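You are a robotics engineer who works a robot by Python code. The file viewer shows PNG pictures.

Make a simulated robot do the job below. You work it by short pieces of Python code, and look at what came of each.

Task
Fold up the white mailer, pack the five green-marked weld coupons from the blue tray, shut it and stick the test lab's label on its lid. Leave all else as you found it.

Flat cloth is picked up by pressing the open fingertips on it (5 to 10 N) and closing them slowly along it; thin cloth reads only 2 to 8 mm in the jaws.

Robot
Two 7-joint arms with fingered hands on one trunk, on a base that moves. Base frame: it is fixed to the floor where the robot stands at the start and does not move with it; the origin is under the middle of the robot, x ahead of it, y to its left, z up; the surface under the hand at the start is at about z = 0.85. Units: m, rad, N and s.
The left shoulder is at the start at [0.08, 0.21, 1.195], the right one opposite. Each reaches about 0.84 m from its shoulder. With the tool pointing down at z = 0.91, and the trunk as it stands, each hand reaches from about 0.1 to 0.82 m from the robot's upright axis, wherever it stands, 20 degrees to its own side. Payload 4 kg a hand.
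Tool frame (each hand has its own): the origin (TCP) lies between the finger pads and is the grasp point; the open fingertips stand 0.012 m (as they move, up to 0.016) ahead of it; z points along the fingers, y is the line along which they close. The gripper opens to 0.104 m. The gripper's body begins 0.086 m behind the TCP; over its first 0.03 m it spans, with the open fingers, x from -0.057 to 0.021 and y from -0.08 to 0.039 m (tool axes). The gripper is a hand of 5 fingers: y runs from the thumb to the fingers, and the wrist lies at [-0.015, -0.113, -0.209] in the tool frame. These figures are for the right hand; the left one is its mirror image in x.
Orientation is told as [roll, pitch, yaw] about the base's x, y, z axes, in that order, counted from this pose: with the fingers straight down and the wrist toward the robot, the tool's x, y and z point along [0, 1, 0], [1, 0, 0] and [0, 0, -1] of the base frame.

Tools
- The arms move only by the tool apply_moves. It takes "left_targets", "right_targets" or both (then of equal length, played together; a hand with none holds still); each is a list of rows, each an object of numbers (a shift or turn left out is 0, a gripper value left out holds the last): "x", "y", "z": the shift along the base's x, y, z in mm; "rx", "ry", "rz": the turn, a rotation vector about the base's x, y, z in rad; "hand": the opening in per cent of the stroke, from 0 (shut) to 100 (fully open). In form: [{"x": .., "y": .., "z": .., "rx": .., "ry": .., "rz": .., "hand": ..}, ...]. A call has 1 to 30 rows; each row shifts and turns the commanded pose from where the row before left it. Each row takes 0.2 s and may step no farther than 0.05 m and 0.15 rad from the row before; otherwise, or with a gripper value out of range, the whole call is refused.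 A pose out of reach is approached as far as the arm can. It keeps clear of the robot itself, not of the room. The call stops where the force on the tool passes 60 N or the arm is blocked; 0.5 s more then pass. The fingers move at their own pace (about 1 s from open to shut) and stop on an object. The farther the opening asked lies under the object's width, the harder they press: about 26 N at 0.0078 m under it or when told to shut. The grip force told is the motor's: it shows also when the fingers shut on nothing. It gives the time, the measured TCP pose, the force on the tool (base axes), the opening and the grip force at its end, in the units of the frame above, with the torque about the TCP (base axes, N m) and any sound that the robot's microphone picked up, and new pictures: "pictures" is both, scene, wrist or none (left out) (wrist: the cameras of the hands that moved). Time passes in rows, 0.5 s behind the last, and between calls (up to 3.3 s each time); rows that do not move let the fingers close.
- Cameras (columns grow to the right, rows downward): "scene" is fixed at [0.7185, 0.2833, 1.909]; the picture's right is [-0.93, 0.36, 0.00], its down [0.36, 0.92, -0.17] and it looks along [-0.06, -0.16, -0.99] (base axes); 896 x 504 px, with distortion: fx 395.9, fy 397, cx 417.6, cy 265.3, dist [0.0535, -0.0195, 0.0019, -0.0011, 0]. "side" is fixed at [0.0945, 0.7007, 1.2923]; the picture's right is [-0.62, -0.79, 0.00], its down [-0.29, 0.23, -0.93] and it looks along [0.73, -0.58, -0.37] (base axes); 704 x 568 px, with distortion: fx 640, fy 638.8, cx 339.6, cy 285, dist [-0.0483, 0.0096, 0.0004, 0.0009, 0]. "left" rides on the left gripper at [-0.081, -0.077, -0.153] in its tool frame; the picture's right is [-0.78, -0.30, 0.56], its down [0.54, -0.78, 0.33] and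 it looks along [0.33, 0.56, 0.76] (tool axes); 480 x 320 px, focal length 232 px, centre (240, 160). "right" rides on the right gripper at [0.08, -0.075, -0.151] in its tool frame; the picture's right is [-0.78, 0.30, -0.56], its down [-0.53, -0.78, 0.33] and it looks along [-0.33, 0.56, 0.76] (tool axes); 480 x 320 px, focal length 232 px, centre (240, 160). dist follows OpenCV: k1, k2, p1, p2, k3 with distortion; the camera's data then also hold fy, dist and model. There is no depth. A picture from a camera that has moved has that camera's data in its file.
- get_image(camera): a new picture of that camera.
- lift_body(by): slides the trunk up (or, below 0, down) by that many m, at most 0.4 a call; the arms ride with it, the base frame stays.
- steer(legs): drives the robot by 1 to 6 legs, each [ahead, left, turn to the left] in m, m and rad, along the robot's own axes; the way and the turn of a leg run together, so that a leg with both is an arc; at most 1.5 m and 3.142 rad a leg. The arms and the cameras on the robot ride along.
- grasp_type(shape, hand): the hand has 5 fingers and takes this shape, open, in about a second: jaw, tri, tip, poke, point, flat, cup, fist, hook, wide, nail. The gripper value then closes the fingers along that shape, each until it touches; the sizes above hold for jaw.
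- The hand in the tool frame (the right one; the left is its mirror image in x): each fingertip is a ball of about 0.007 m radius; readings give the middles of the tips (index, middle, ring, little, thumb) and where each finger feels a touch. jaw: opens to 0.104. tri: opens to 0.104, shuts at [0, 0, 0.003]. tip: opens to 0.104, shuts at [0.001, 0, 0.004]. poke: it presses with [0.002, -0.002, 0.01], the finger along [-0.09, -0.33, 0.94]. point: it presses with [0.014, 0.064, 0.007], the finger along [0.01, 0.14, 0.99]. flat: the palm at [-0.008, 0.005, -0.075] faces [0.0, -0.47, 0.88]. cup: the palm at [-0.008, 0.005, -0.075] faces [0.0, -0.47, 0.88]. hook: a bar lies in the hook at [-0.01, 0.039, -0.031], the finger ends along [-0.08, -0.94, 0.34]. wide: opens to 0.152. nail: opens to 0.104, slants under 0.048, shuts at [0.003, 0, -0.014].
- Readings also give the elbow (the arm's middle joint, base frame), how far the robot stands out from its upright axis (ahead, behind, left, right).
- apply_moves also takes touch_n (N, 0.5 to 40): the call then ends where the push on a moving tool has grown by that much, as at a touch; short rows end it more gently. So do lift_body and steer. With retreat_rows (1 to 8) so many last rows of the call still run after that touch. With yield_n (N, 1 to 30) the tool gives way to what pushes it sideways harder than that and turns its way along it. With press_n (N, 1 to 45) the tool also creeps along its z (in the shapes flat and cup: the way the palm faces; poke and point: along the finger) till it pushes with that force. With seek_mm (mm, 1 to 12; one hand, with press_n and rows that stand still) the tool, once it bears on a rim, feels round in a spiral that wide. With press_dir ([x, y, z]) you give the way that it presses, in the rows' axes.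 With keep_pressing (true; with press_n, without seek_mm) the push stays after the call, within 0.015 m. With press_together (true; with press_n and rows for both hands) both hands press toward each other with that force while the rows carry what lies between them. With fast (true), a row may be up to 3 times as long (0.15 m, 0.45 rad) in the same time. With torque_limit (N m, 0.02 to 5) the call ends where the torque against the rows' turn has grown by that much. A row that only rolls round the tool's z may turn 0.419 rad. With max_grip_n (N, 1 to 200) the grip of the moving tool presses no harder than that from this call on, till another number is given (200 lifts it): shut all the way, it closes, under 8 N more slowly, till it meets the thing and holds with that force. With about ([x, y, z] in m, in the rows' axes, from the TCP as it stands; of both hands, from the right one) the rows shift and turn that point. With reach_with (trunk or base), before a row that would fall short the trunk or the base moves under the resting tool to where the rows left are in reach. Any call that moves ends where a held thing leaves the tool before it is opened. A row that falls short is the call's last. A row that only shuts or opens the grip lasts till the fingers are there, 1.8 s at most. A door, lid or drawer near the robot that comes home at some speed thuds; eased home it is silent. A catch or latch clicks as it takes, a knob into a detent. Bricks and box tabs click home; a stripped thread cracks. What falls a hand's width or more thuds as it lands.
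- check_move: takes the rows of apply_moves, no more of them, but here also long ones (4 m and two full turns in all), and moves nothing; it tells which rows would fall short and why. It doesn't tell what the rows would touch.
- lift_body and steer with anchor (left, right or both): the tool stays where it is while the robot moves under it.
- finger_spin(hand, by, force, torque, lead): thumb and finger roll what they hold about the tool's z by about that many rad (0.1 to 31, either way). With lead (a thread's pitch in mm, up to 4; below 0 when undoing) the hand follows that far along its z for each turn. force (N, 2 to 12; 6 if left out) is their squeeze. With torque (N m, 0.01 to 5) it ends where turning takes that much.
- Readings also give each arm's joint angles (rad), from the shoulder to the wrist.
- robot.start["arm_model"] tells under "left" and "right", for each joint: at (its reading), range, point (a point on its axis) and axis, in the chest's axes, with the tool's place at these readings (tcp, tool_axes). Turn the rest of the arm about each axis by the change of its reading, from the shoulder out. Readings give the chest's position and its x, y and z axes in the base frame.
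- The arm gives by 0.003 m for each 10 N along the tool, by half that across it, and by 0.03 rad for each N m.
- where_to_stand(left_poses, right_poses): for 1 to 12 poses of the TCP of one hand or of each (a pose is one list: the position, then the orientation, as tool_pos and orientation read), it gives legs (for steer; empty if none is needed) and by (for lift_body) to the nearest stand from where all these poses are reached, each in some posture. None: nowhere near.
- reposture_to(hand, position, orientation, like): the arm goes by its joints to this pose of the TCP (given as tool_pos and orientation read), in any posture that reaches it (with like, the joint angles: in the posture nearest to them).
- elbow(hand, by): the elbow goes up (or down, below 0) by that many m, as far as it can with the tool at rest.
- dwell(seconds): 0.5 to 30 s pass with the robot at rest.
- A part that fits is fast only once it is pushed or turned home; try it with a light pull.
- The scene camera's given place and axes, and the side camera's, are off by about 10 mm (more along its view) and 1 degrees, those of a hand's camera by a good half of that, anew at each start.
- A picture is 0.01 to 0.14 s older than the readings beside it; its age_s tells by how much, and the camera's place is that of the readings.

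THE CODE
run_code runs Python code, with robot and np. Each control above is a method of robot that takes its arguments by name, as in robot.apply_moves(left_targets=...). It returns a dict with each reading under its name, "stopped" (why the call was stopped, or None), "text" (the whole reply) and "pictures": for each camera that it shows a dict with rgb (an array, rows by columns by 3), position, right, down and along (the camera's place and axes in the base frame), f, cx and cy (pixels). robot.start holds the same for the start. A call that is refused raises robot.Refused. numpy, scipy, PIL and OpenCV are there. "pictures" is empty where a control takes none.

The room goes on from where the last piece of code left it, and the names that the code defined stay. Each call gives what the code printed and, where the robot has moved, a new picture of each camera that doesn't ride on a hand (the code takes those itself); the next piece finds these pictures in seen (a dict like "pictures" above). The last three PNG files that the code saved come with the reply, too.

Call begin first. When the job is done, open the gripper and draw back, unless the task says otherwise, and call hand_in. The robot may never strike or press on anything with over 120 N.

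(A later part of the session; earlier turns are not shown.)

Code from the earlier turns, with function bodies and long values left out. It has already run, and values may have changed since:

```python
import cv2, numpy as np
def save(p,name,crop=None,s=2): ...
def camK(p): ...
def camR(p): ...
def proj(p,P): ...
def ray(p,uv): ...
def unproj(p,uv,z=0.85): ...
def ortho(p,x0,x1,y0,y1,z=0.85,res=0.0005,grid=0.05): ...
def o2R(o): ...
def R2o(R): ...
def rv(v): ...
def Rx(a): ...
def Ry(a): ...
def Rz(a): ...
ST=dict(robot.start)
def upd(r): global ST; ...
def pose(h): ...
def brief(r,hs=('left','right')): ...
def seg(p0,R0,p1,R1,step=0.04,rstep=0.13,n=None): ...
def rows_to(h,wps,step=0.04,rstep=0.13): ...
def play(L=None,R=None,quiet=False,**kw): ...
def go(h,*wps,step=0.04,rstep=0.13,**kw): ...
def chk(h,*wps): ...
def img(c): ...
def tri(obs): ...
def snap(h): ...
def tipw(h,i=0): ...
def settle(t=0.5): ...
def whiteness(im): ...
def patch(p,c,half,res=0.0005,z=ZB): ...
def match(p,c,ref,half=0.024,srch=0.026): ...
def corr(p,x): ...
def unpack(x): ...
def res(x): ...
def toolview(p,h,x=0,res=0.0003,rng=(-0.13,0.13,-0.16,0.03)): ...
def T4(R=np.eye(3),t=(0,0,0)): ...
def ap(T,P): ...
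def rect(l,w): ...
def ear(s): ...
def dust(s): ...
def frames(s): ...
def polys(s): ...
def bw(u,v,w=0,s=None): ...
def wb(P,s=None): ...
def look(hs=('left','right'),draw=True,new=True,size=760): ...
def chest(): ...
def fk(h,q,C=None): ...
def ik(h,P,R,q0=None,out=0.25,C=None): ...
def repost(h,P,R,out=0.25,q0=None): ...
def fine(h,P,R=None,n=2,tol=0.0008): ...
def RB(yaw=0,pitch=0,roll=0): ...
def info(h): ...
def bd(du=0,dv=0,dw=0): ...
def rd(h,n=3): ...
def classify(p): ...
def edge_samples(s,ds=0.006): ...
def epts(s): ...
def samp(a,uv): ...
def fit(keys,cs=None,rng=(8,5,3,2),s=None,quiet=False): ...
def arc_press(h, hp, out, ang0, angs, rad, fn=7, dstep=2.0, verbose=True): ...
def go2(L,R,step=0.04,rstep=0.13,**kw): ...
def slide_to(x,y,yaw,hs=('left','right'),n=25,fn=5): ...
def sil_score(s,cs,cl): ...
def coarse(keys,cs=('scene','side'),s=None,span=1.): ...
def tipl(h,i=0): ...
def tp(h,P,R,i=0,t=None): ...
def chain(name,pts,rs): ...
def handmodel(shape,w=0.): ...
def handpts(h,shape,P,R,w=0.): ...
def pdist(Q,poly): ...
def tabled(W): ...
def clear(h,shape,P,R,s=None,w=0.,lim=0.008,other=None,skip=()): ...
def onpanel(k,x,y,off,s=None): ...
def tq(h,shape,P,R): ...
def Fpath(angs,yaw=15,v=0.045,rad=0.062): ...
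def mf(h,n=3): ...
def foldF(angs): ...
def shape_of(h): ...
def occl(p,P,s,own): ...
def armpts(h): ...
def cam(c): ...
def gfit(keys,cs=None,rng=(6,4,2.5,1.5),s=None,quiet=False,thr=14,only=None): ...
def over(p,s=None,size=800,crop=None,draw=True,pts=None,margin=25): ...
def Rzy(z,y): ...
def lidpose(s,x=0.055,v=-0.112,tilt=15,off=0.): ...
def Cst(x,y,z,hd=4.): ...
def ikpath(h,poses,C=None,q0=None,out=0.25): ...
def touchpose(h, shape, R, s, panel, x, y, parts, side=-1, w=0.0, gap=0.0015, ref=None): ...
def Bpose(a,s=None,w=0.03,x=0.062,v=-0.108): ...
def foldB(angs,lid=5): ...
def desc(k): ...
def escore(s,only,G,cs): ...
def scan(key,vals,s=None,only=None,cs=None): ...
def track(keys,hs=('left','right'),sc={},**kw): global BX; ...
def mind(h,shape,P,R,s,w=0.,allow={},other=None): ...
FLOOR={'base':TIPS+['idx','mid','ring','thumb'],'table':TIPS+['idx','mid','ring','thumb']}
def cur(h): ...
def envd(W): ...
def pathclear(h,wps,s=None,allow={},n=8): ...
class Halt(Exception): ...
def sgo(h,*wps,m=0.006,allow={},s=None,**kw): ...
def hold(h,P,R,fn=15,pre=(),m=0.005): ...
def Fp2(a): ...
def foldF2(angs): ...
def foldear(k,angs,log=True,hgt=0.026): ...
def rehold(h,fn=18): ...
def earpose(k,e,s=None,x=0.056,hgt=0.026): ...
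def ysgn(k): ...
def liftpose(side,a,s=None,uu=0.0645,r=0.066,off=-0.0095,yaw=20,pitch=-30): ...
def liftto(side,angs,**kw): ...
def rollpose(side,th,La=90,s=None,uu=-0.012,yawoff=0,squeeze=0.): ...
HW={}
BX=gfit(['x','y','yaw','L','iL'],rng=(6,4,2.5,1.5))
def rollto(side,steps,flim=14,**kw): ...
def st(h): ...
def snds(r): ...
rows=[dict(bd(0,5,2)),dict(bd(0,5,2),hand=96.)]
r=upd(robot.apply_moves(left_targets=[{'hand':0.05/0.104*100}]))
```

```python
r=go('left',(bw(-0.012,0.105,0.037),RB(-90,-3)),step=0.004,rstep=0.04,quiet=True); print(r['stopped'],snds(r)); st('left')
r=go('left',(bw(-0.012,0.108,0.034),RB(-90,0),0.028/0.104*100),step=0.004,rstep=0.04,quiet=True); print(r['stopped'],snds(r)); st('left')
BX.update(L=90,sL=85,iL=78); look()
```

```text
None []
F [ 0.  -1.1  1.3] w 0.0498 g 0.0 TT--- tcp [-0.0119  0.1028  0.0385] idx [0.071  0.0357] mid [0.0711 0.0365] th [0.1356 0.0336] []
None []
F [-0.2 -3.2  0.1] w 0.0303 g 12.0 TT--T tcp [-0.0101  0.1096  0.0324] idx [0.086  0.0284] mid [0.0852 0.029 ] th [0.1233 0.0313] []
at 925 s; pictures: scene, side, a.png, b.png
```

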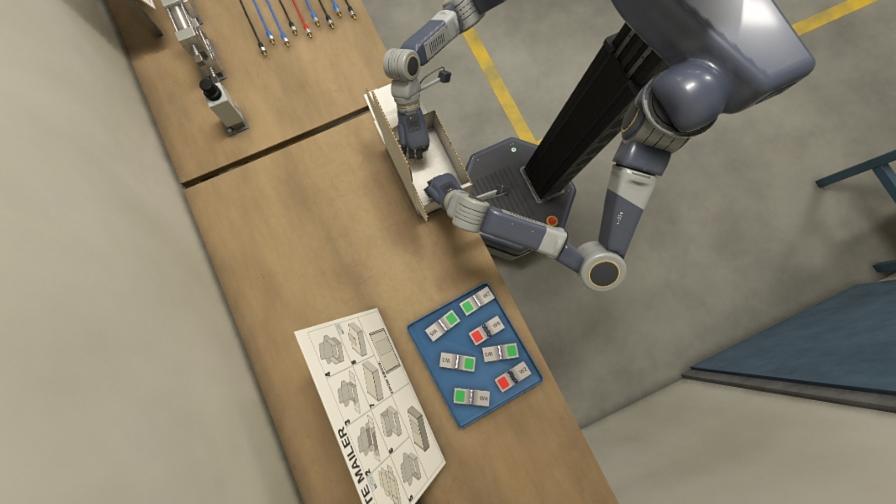

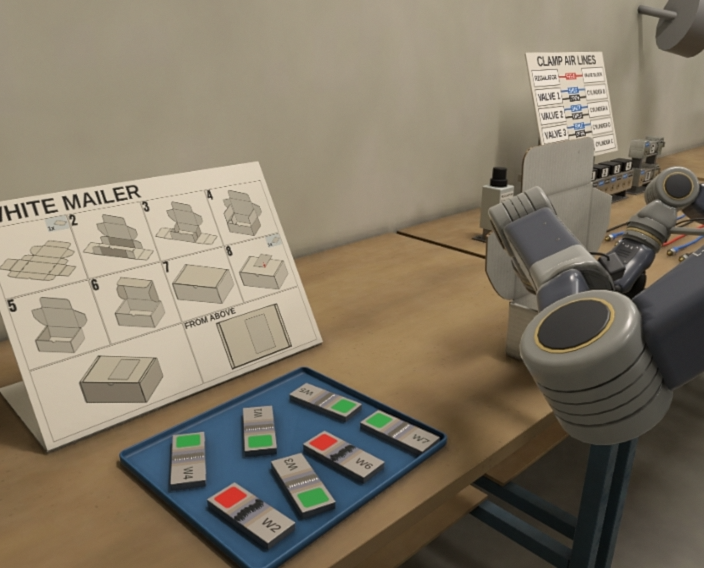

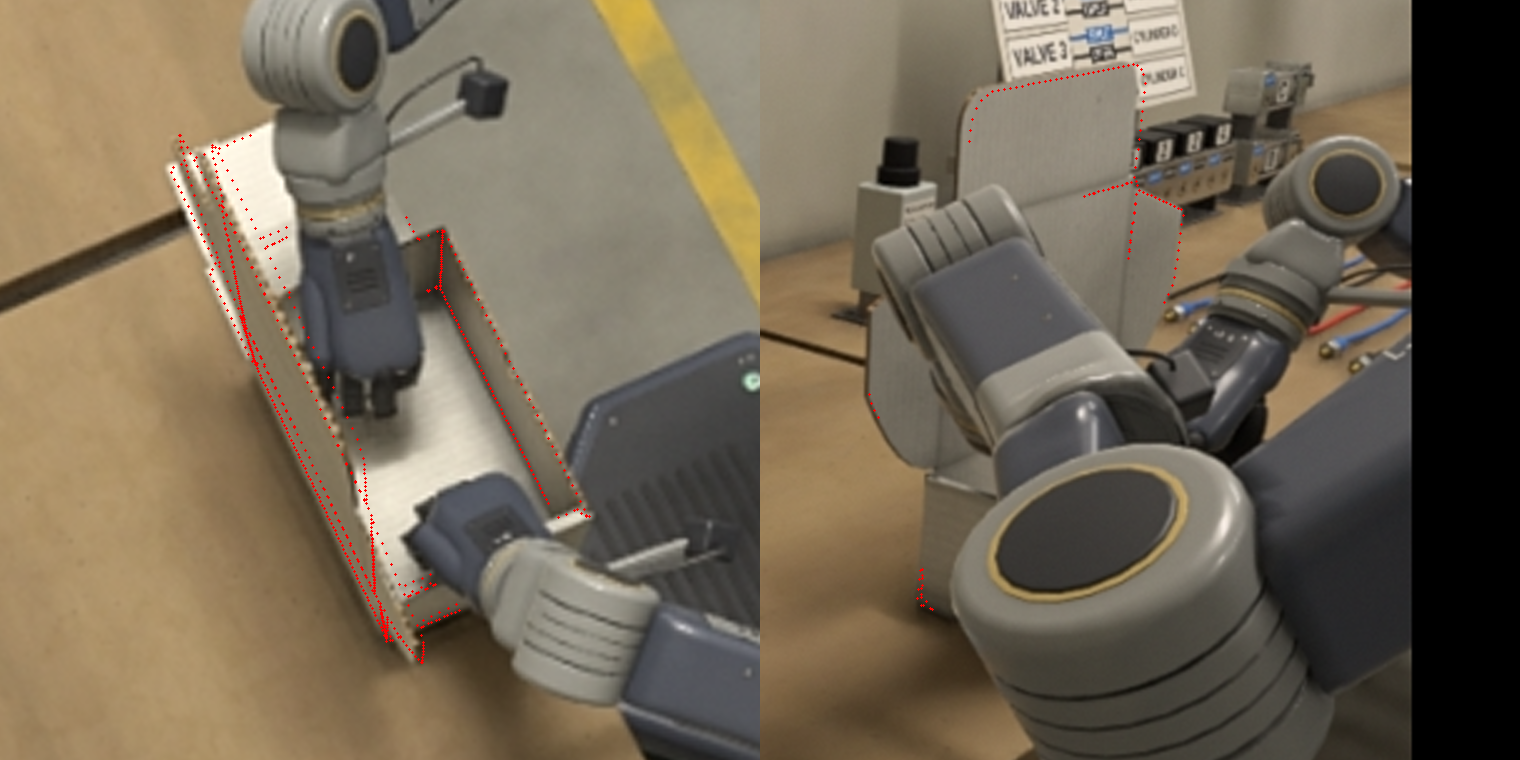

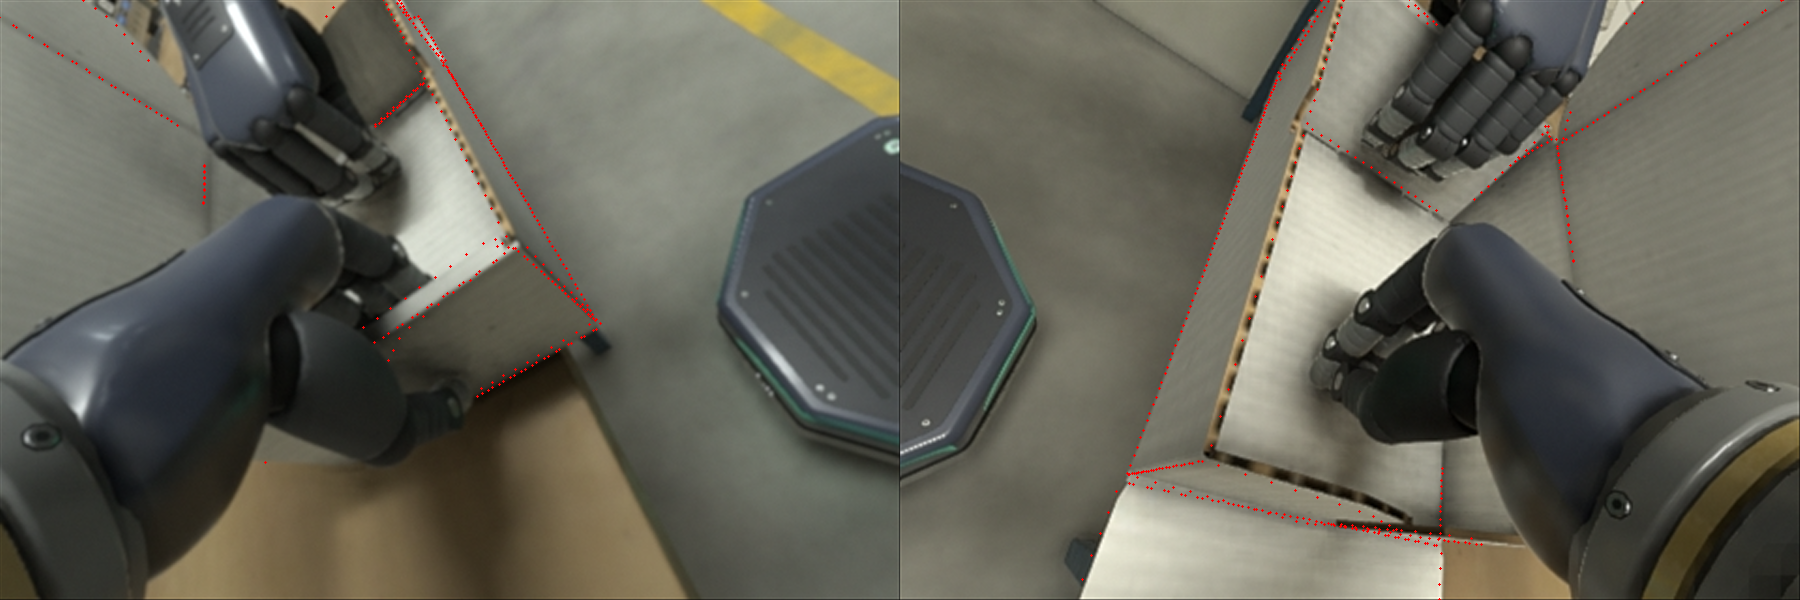

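```python
r=upd(robot.apply_moves(left_targets=[dict(bd(0,1,0),hand=0.)]+[{'x':0.}]*4)); print(r['stopped'],snds(r)); st('left'); print(ST['left_fingertips'])
BX.update(L=90,sL=90,iL=90); look(draw=False)
```

```text
None []
F [ 0.3 -0.5  0.3] w 0.0195 g 25.9 TT--T tcp [-0.0102  0.1133  0.0329] idx [0.0991 0.0299] mid [0.0973 0.0293] th [0.1222 0.0337] []
[[-0.0056, 0.0142, 0.003], [0.0112, 0.016, 0.0035], [0.0269, 0.0179, 0.0001], [0.0434, 0.0148, -0.0129], [-0.0008, -0.0089, -0.0008]]
at 928 s; pictures: scene, side, a.png, b.png
```

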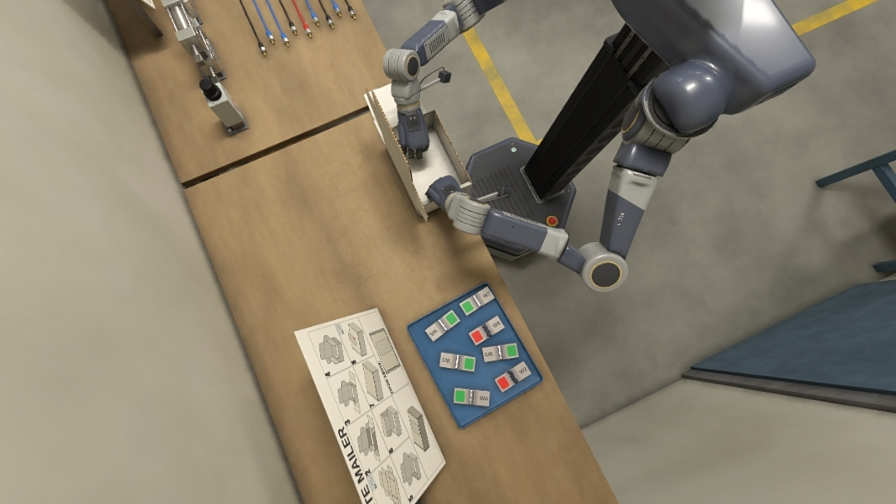

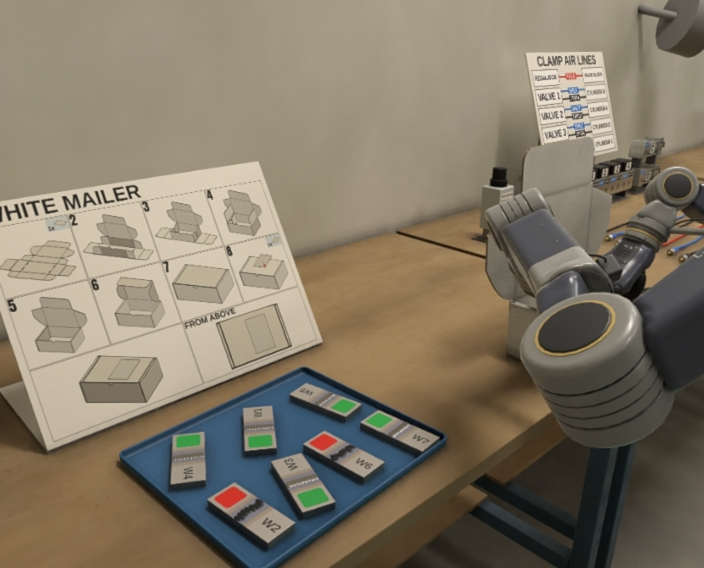

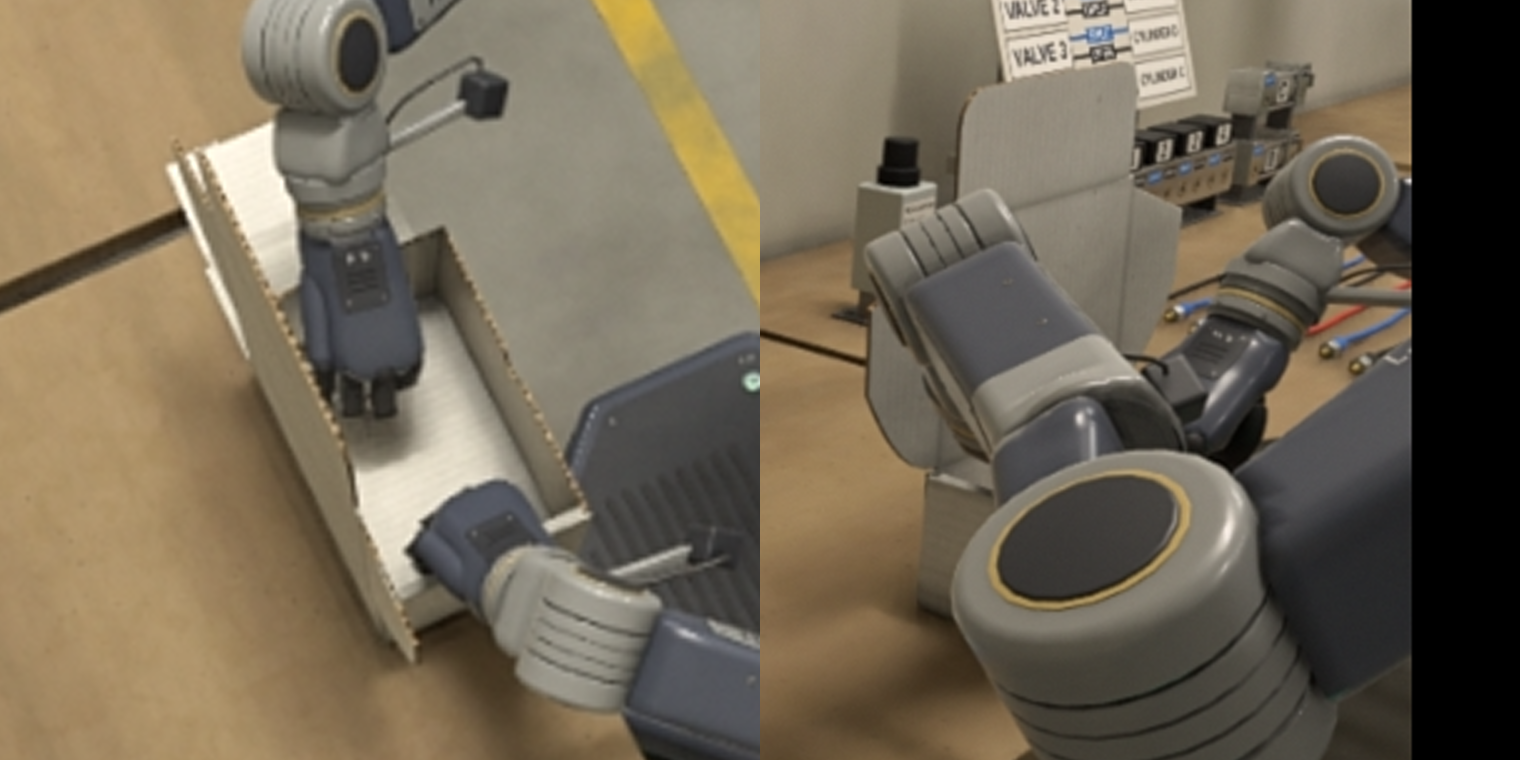

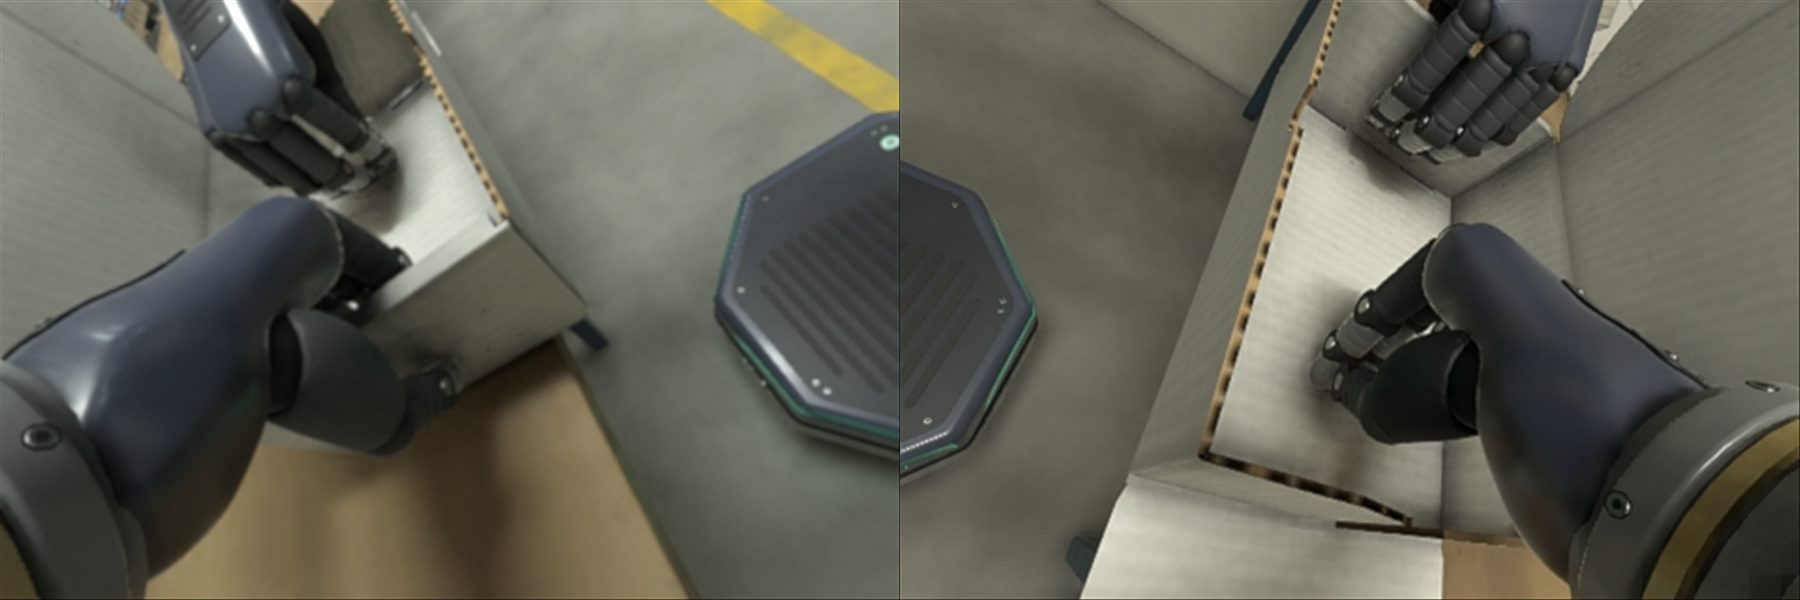

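```python
print(r['text'][-700:]); print([k for k in r.keys()])
p=cam('right'); save(p,'c.png',(200,20,340,140),7)
r=upd(robot.apply_moves(left_targets=[{'hand':40.}]+[{'x':0.}]*3)); print(r['stopped'],snds(r)); st('left')
p=cam('right'); save(p,'d.png',(200,20,340,140),7)
```

```text
sing with: 22
right_wrist_torque: [0.06, 0.05, -0.01]
right_width: 0.0
right_grasp_force: 26.0
right_shape: jaw
right_fingertips: [[0.0059, 0.0, 0.0029], [-0.0106, 0.003, 0.0029], [-0.0276, 0.0046, 0.001], [-0.0415, 0.0059, -0.0118], [-0.0026, 0.0019, 0.0005]]
right_joint angles: [0.831, 0.639, -1.211, 1.644, 1.122, -1.414, -0.878]
right_elbow: [0.2985, -0.481, 0.9728]
left joints allow a turn about the tool's z of: [2.443, -2.269]
trunk travel left (down, up): [-0.596, 0.244]
robot x, y, heading: [0.0941, -0.1426, 0.073]
stands out: [0.501, 0.27, 0.486, 0.423]
chest position: [0.0942, -0.1423, 1.2199]
chest axes: [[0.9977, 0.0677, -0.0005], [-0.0677, 0.9977, -0.0001], [0.0004, 0.0001, 1.0]]
['stopped', 'text', 't', 'left_tool_pos', 'left_orientation', 'left_contact_force', 'left_mean force', 'left_wrist_torque', 'left_width', 'left_grasp_force', 'left_shape', 'left_fingertips', 'left_touch', 'left_joint angles', 'left_elbow', 'right_tool_pos', 'right_orientation', 'right_contact_force', 'right_mean force', 'right_still pressing with', 'right_wrist_torque', 'right_width', 'right_grasp_force', 'right_shape', 'right_fingertips', 'right_joint angles', 'right_elbow', "left joints allow a turn about the tool's z of", 'trunk travel left (down, up)', 'robot x, y, heading', 'stands out', 'chest position', 'chest axes', 'pictures']
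None []
F [-0.1  0.1 -0.3] w 0.0425 g 0.1 None tcp [-0.0112  0.1167  0.0311] idx [0.0888 0.0266] mid [0.0891 0.0273] th [0.1444 0.0278] []
at 931 s; pictures: scene, side, c.png, d.png
```

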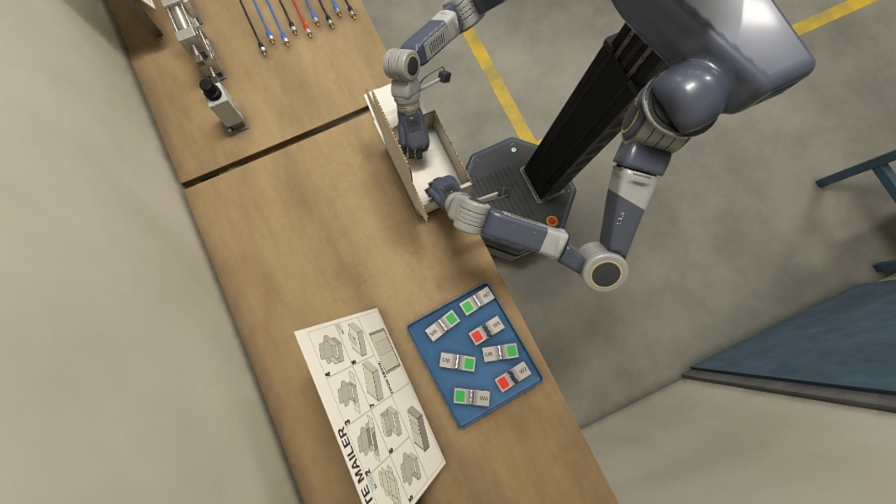

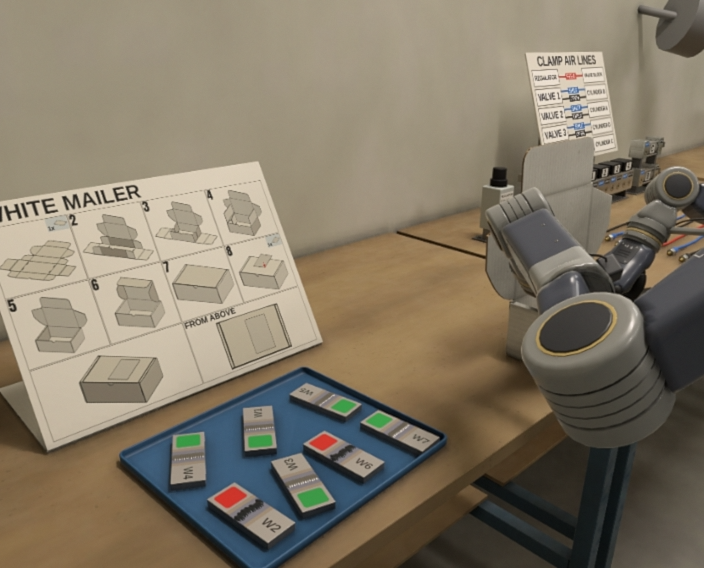

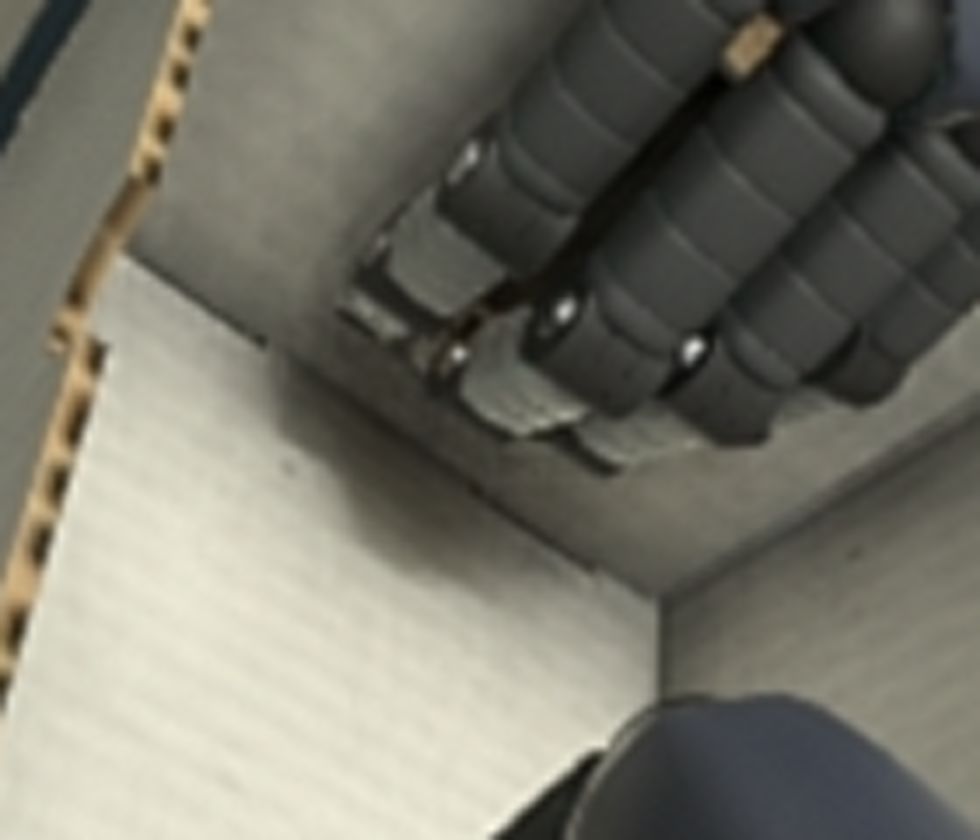

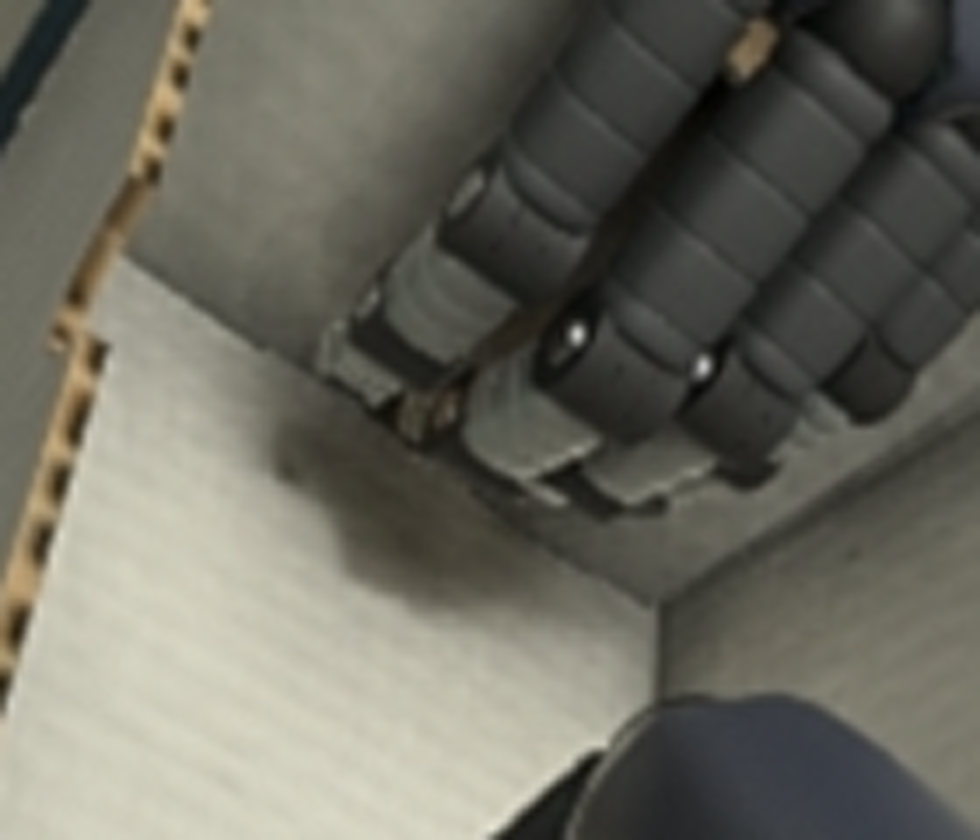

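```python
P=bw(-0.012,0.111,0.021); R=RB(-90,0)
print(clear('left','jaw',P,R,BX,0.011,lim=0.01))
r=go('left',(P,R),step=0.004,quiet=True); fine('left',P,R,n=1)
r=upd(robot.apply_moves(left_targets=[{'hand':0.}]+[{'x':0.}]*4)); print(r['stopped'],snds(r),[k for k in r if 'left_' not in k and 'right_' not in k]); st('left'); print(ST['left_fingertips'])
p=cam('right'); save(p,'c.png',(200,20,340,140),7)
r=upd(robot.apply_moves(left_targets=[{'hand':50.}]+[{'x':0.}]*3)); print(r['stopped'],snds(r)); st('left')
p,R=pose('left'); r=go('left',(p+[0,0,0.1],None),quiet=True); print(snds(r))
track(['x','y','yaw','L','F','B','lid'],B=87,lid=2)
```

```text
base:idxT+7,midT+7 eFL:thumbT-0,thumb+5,idxT+5 eBL:ringT+5,midT+5,litT+7 L:thumbT-2,thumb+3,idxT+7 sL:lit+8 iL:idxT-1,midT-1,ringT+0
None [] ['stopped', 'text', 't', "left joints allow a turn about the tool's z of", 'trunk travel left (down, up)', 'robot x, y, heading', 'stands out', 'chest position', 'chest axes', 'pictures']
F [-0.7 -0.2  0. ] w 0.0040 g 26.0 TTTTT tcp [-0.0127  0.1118  0.02  ] idx [0.104  0.0156] mid [0.1024 0.017 ] th [0.122  0.0186] []
[[-0.0057, 0.0078, 0.0044], [0.0106, 0.0093, 0.0029], [0.0272, 0.0084, -0.0003], [0.0425, 0.009, -0.0122], [-0.0004, -0.0102, 0.0015]]
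None []
F [-0.4  0.3 -0. ] w 0.0512 g 0.0 None tcp [-0.0134  0.1122  0.0213] idx [0.0794 0.0173] mid [0.0797 0.0173] th [0.1462 0.0182] []
[]
{'x': 0.5373, 'y': -0.1414, 'yaw': 4.3, 'L': 90.6, 'F': 91.1, 'B': 80.5, 'lid': 10.4} n [492, 14, 289, 367] med 0.39
at 941 s; pictures: scene, side, c.png, a.png, b.png
```

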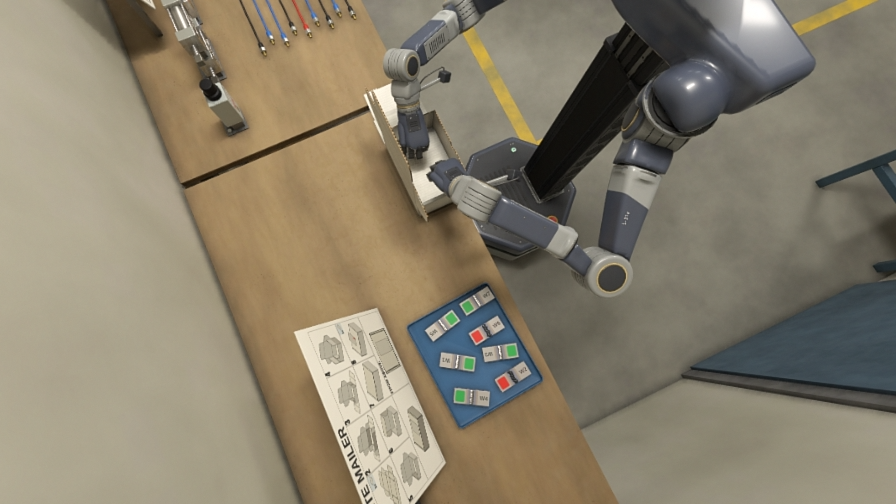

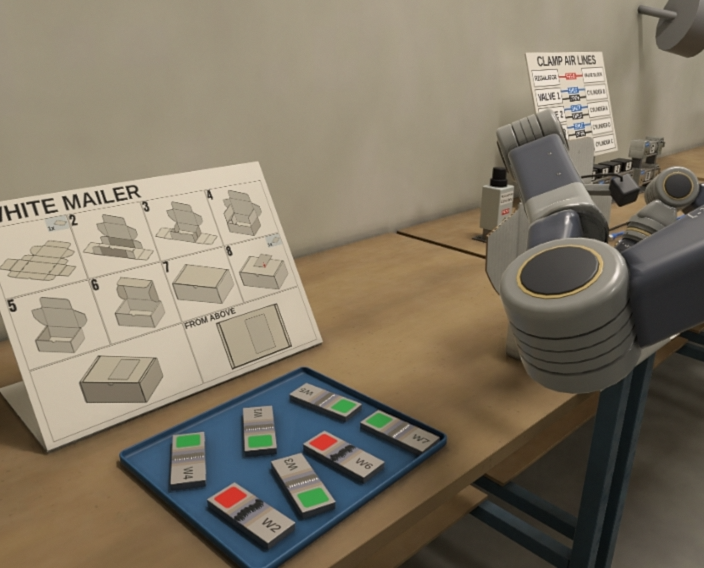

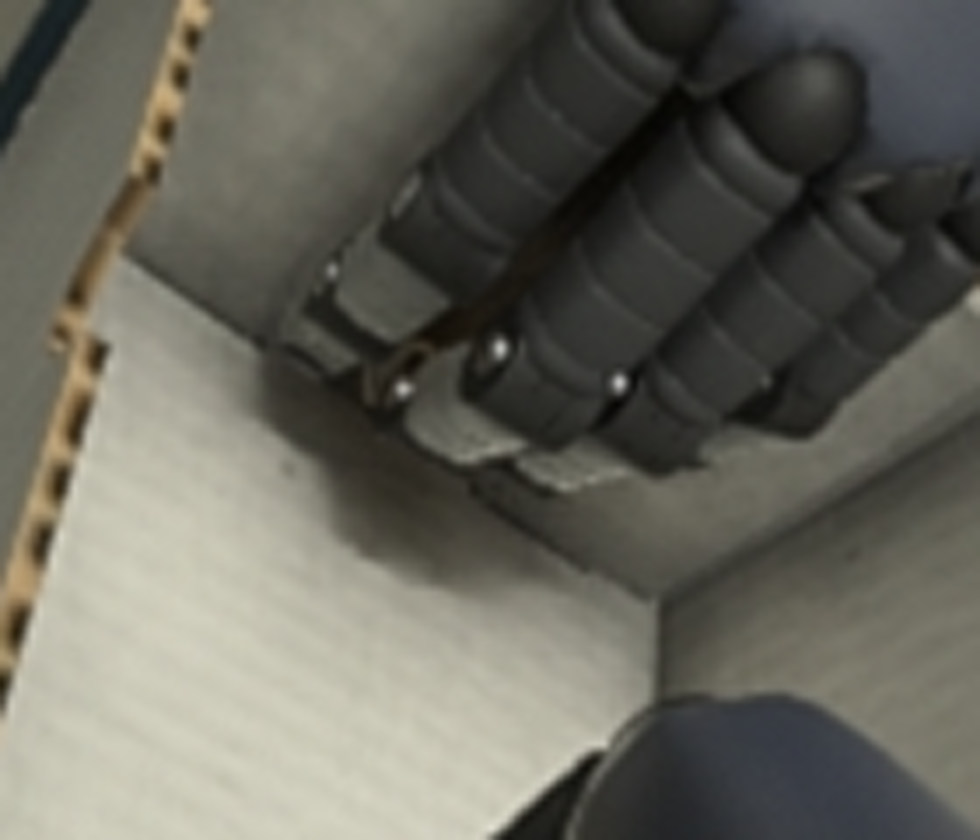

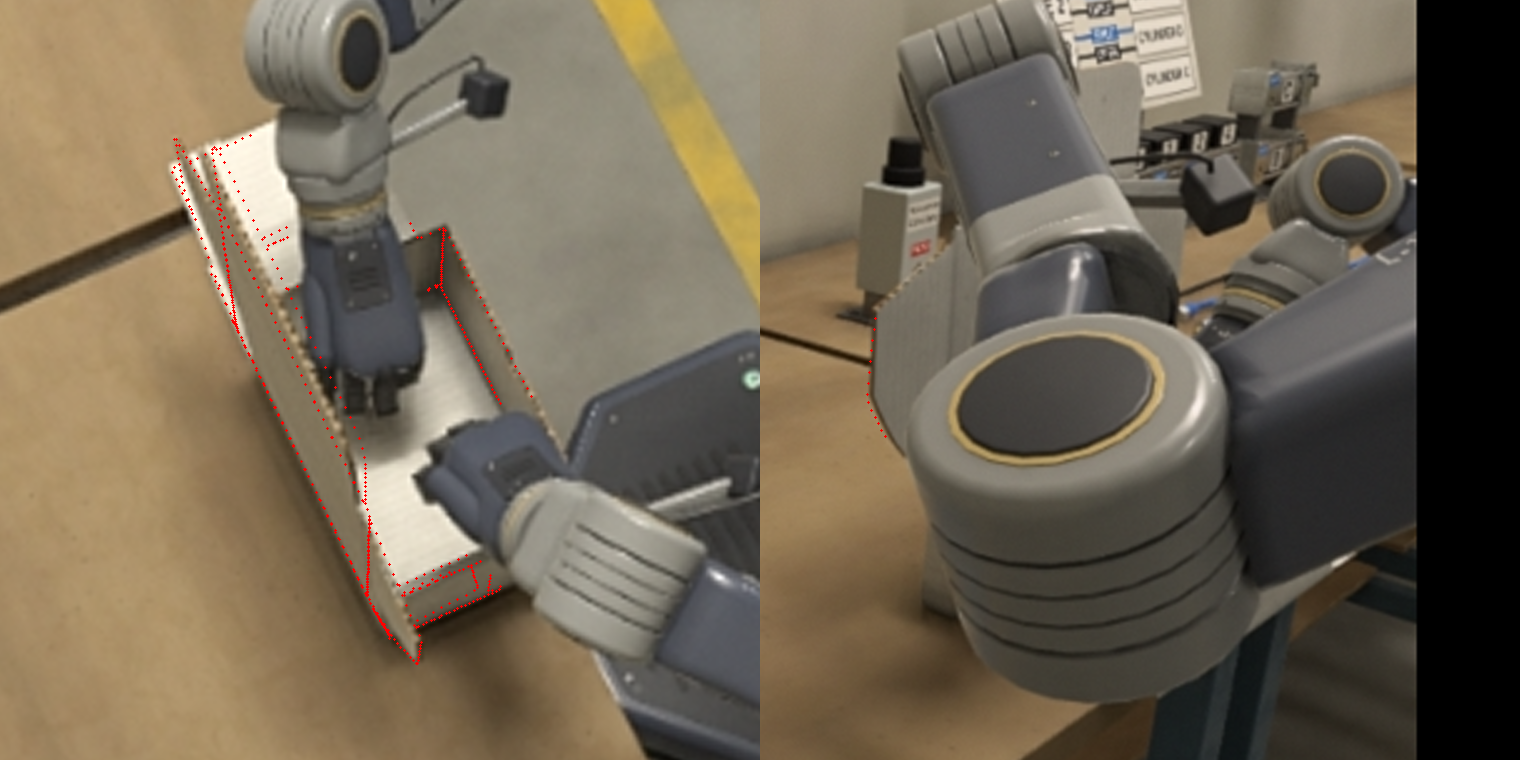

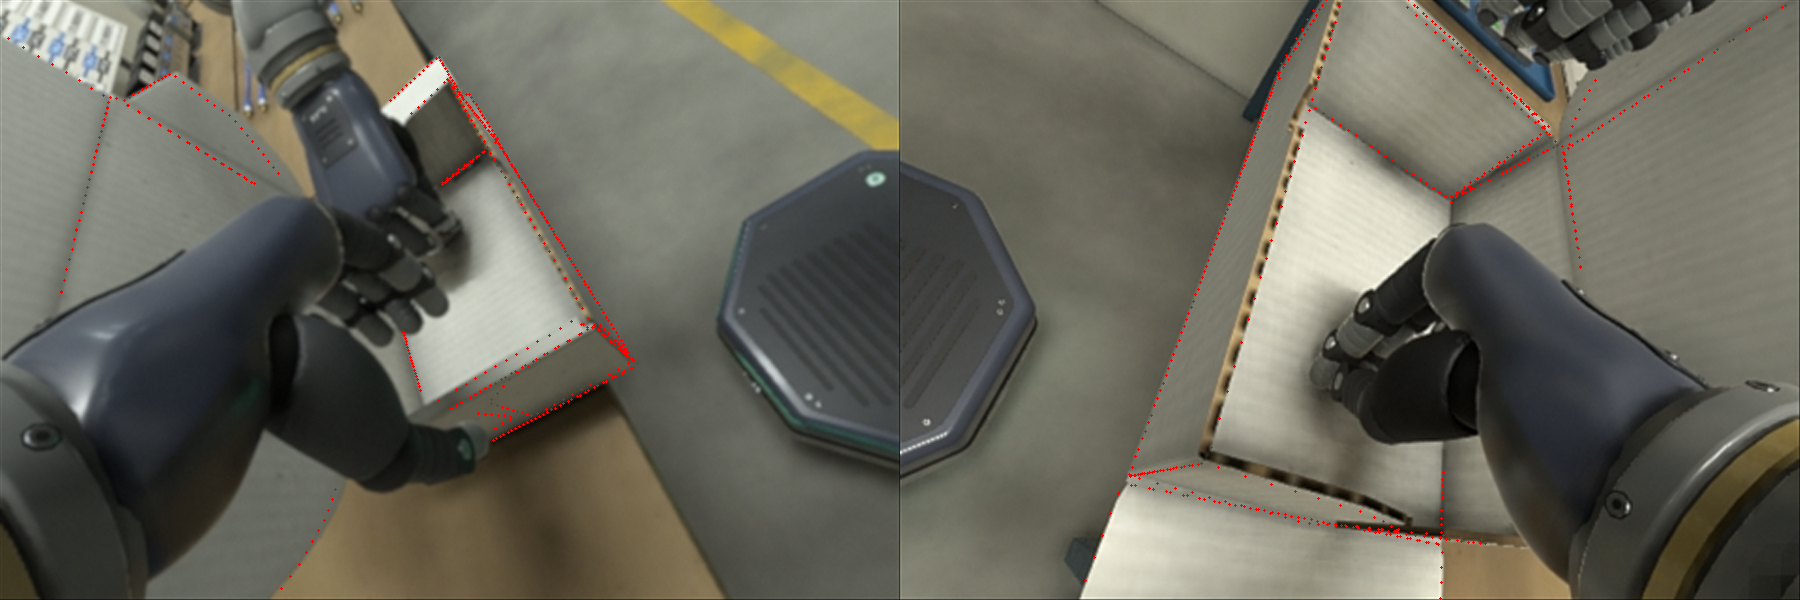

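```python
BX.update(B=87,lid=3.5,L=90)
p,R=pose('right'); go('right',(p+[0,0,0.02],None),quiet=True)
sgo('right',(bw(-0.02,-0.06,0.14),RB(80,0)),(bw(-0.08,-0.25,0.17),RB(45,-20)),allow=FLOOR)
upd(robot.apply_moves(left_targets=[{'hand':0.}]))
sgo('left',(bw(-0.012,-0.0,0.13),RB(-80,0)),(bw(-0.012,-0.02,0.03),RB(-80,0)),allow=FLOOR)
r=upd(robot.steer(legs=[[-0.115,-0.03,0]],anchor='left')); brief(r); print([l for l in r['text'].split('\n') if l.startswith(('robot x','chest'))])
print(r['left_joint angles'],r['left_elbow'],r['right_joint angles'],r['right_elbow'])
```

```text
right ok (0.0202, 'eFR:thumb', 0, 0.12) elbow [ 0.18 -0.48  0.95] [1.553, 0.494, -0.775, 2.08, 1.463, -1.789, -0.738]
left ok (0.0295, 'sL:thumbT', 0, 0.12) elbow [0.37 0.22 1.07] [0.463, 1.037, -1.534, 1.597, 1.234, -0.997, -0.335]
t=952.2 stop=None
 l p=[0.5231, -0.1618, 0.8813] o=[0.1, 0.1, -75.9] F=[0.7, 0.9, 0.5] w=0.0 g=25.9
 r p=[0.3625, -0.4353, 1.0216] o=[-0.1, -20.1, 49.6] F=[0.1, -0.1, 0.4] w=0.0 g=26.2
['robot x, y, heading: [-0.0187, -0.1806, 0.065]', 'chest position: [-0.0172, -0.1803, 1.2214]', 'chest axes: [[0.9977, 0.0677, -0.0019], [-0.0677, 0.9977, 0.0009], [0.0019, -0.0008, 1.0]]']
[0.328, 1.117, -1.349, 1.127, 1.494, -1.056, -0.759] [0.2849, 0.1585, 1.0868] [1.553, 0.497, -0.775, 2.082, 1.463, -1.789, -0.737] [0.0758, -0.5172, 0.9454]
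at 952 s; pictures: scene, side
```

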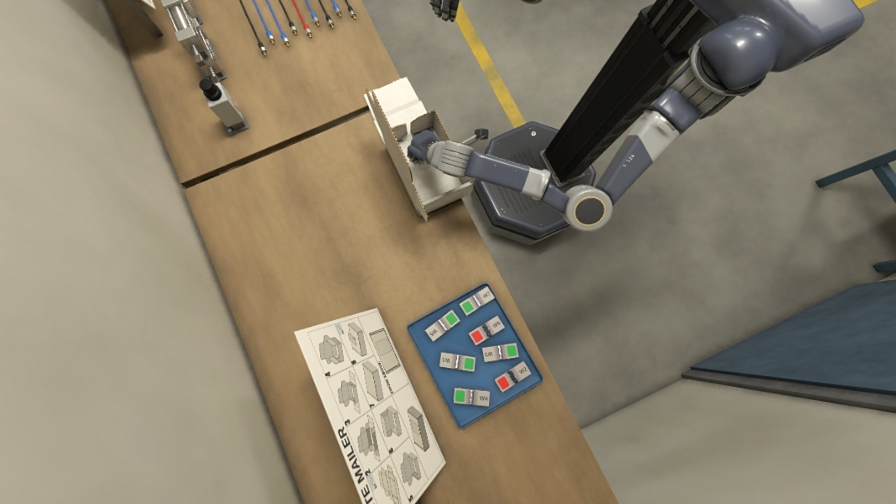

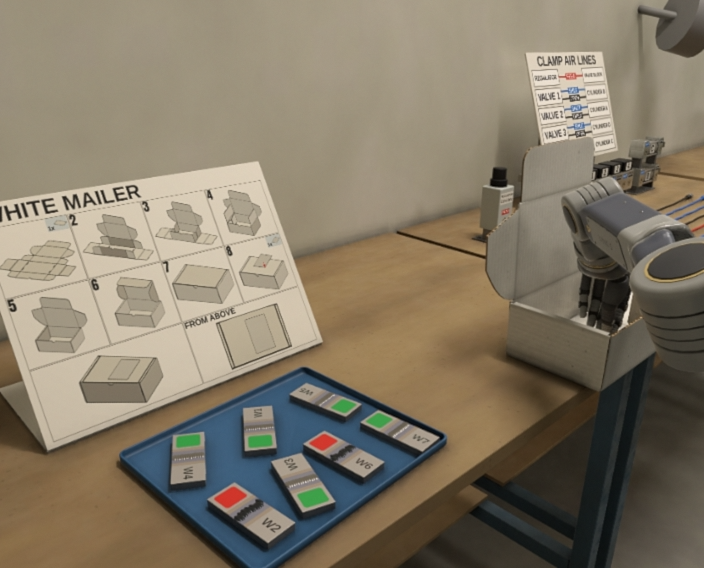

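```python
hold('left',bw(-0.012,-0.02,0.013),RB(-80,0),fn=22)
upd(robot.grasp_type(shape='flat',hand='right'))
track(['x','y','yaw'],hs=('left',))
(P0,R0),s=liftpose('R',0)
Pp=P0+Rz(BX['yaw'])@np.array([-0.05,-0.015,-0.005])
wps=[liftpose('R',a)[0] for a in (0,15,30,45,60,70,85)]
print(chk('right',(Pp,R0),*wps)); print(pathclear('right',[(Pp,R0)]))
sgo('right',(Pp,R0)); fine('right',Pp,R0)
look()
```

```text
left ok (0.031, 'lid:palm', 0, 1.0) elbow [0.29 0.15 1.08] [0.312, 1.11, -1.344, 1.096, 1.496, -1.049, -0.78]
left tcp(box) [-0.0132 -0.0227  0.0137] tips [[-0.0185, -0.0246, 0.0113], [0.0002, -0.0221, 0.011], [-0.0114, -0.0232, 0.0137]] F [-2.4, -0.5, 22.9]
{'x': 0.5369, 'y': -0.1422, 'yaw': 3.6} n [615, 295, 224] med 0.49
every row is in reach
right fingertips at the last pose, as now bent (base frame): [[0.462, -0.266, 0.902], [0.48, -0.28, 0.912], [0.479, -0.298, 0.927], [0.466, -0.325, 0.945], [0.407, -0.257, 0.894]]
(0.0331, 'R:midT', 0, 1.0)
right ok (0.0331, 'R:midT', 0, 1.0) elbow [ 0.04 -0.21  0.98] [1.496, -0.571, -0.328, 1.747, 1.026, -1.367, -1.881]
at 965 s; pictures: scene, side, a.png, b.png
```

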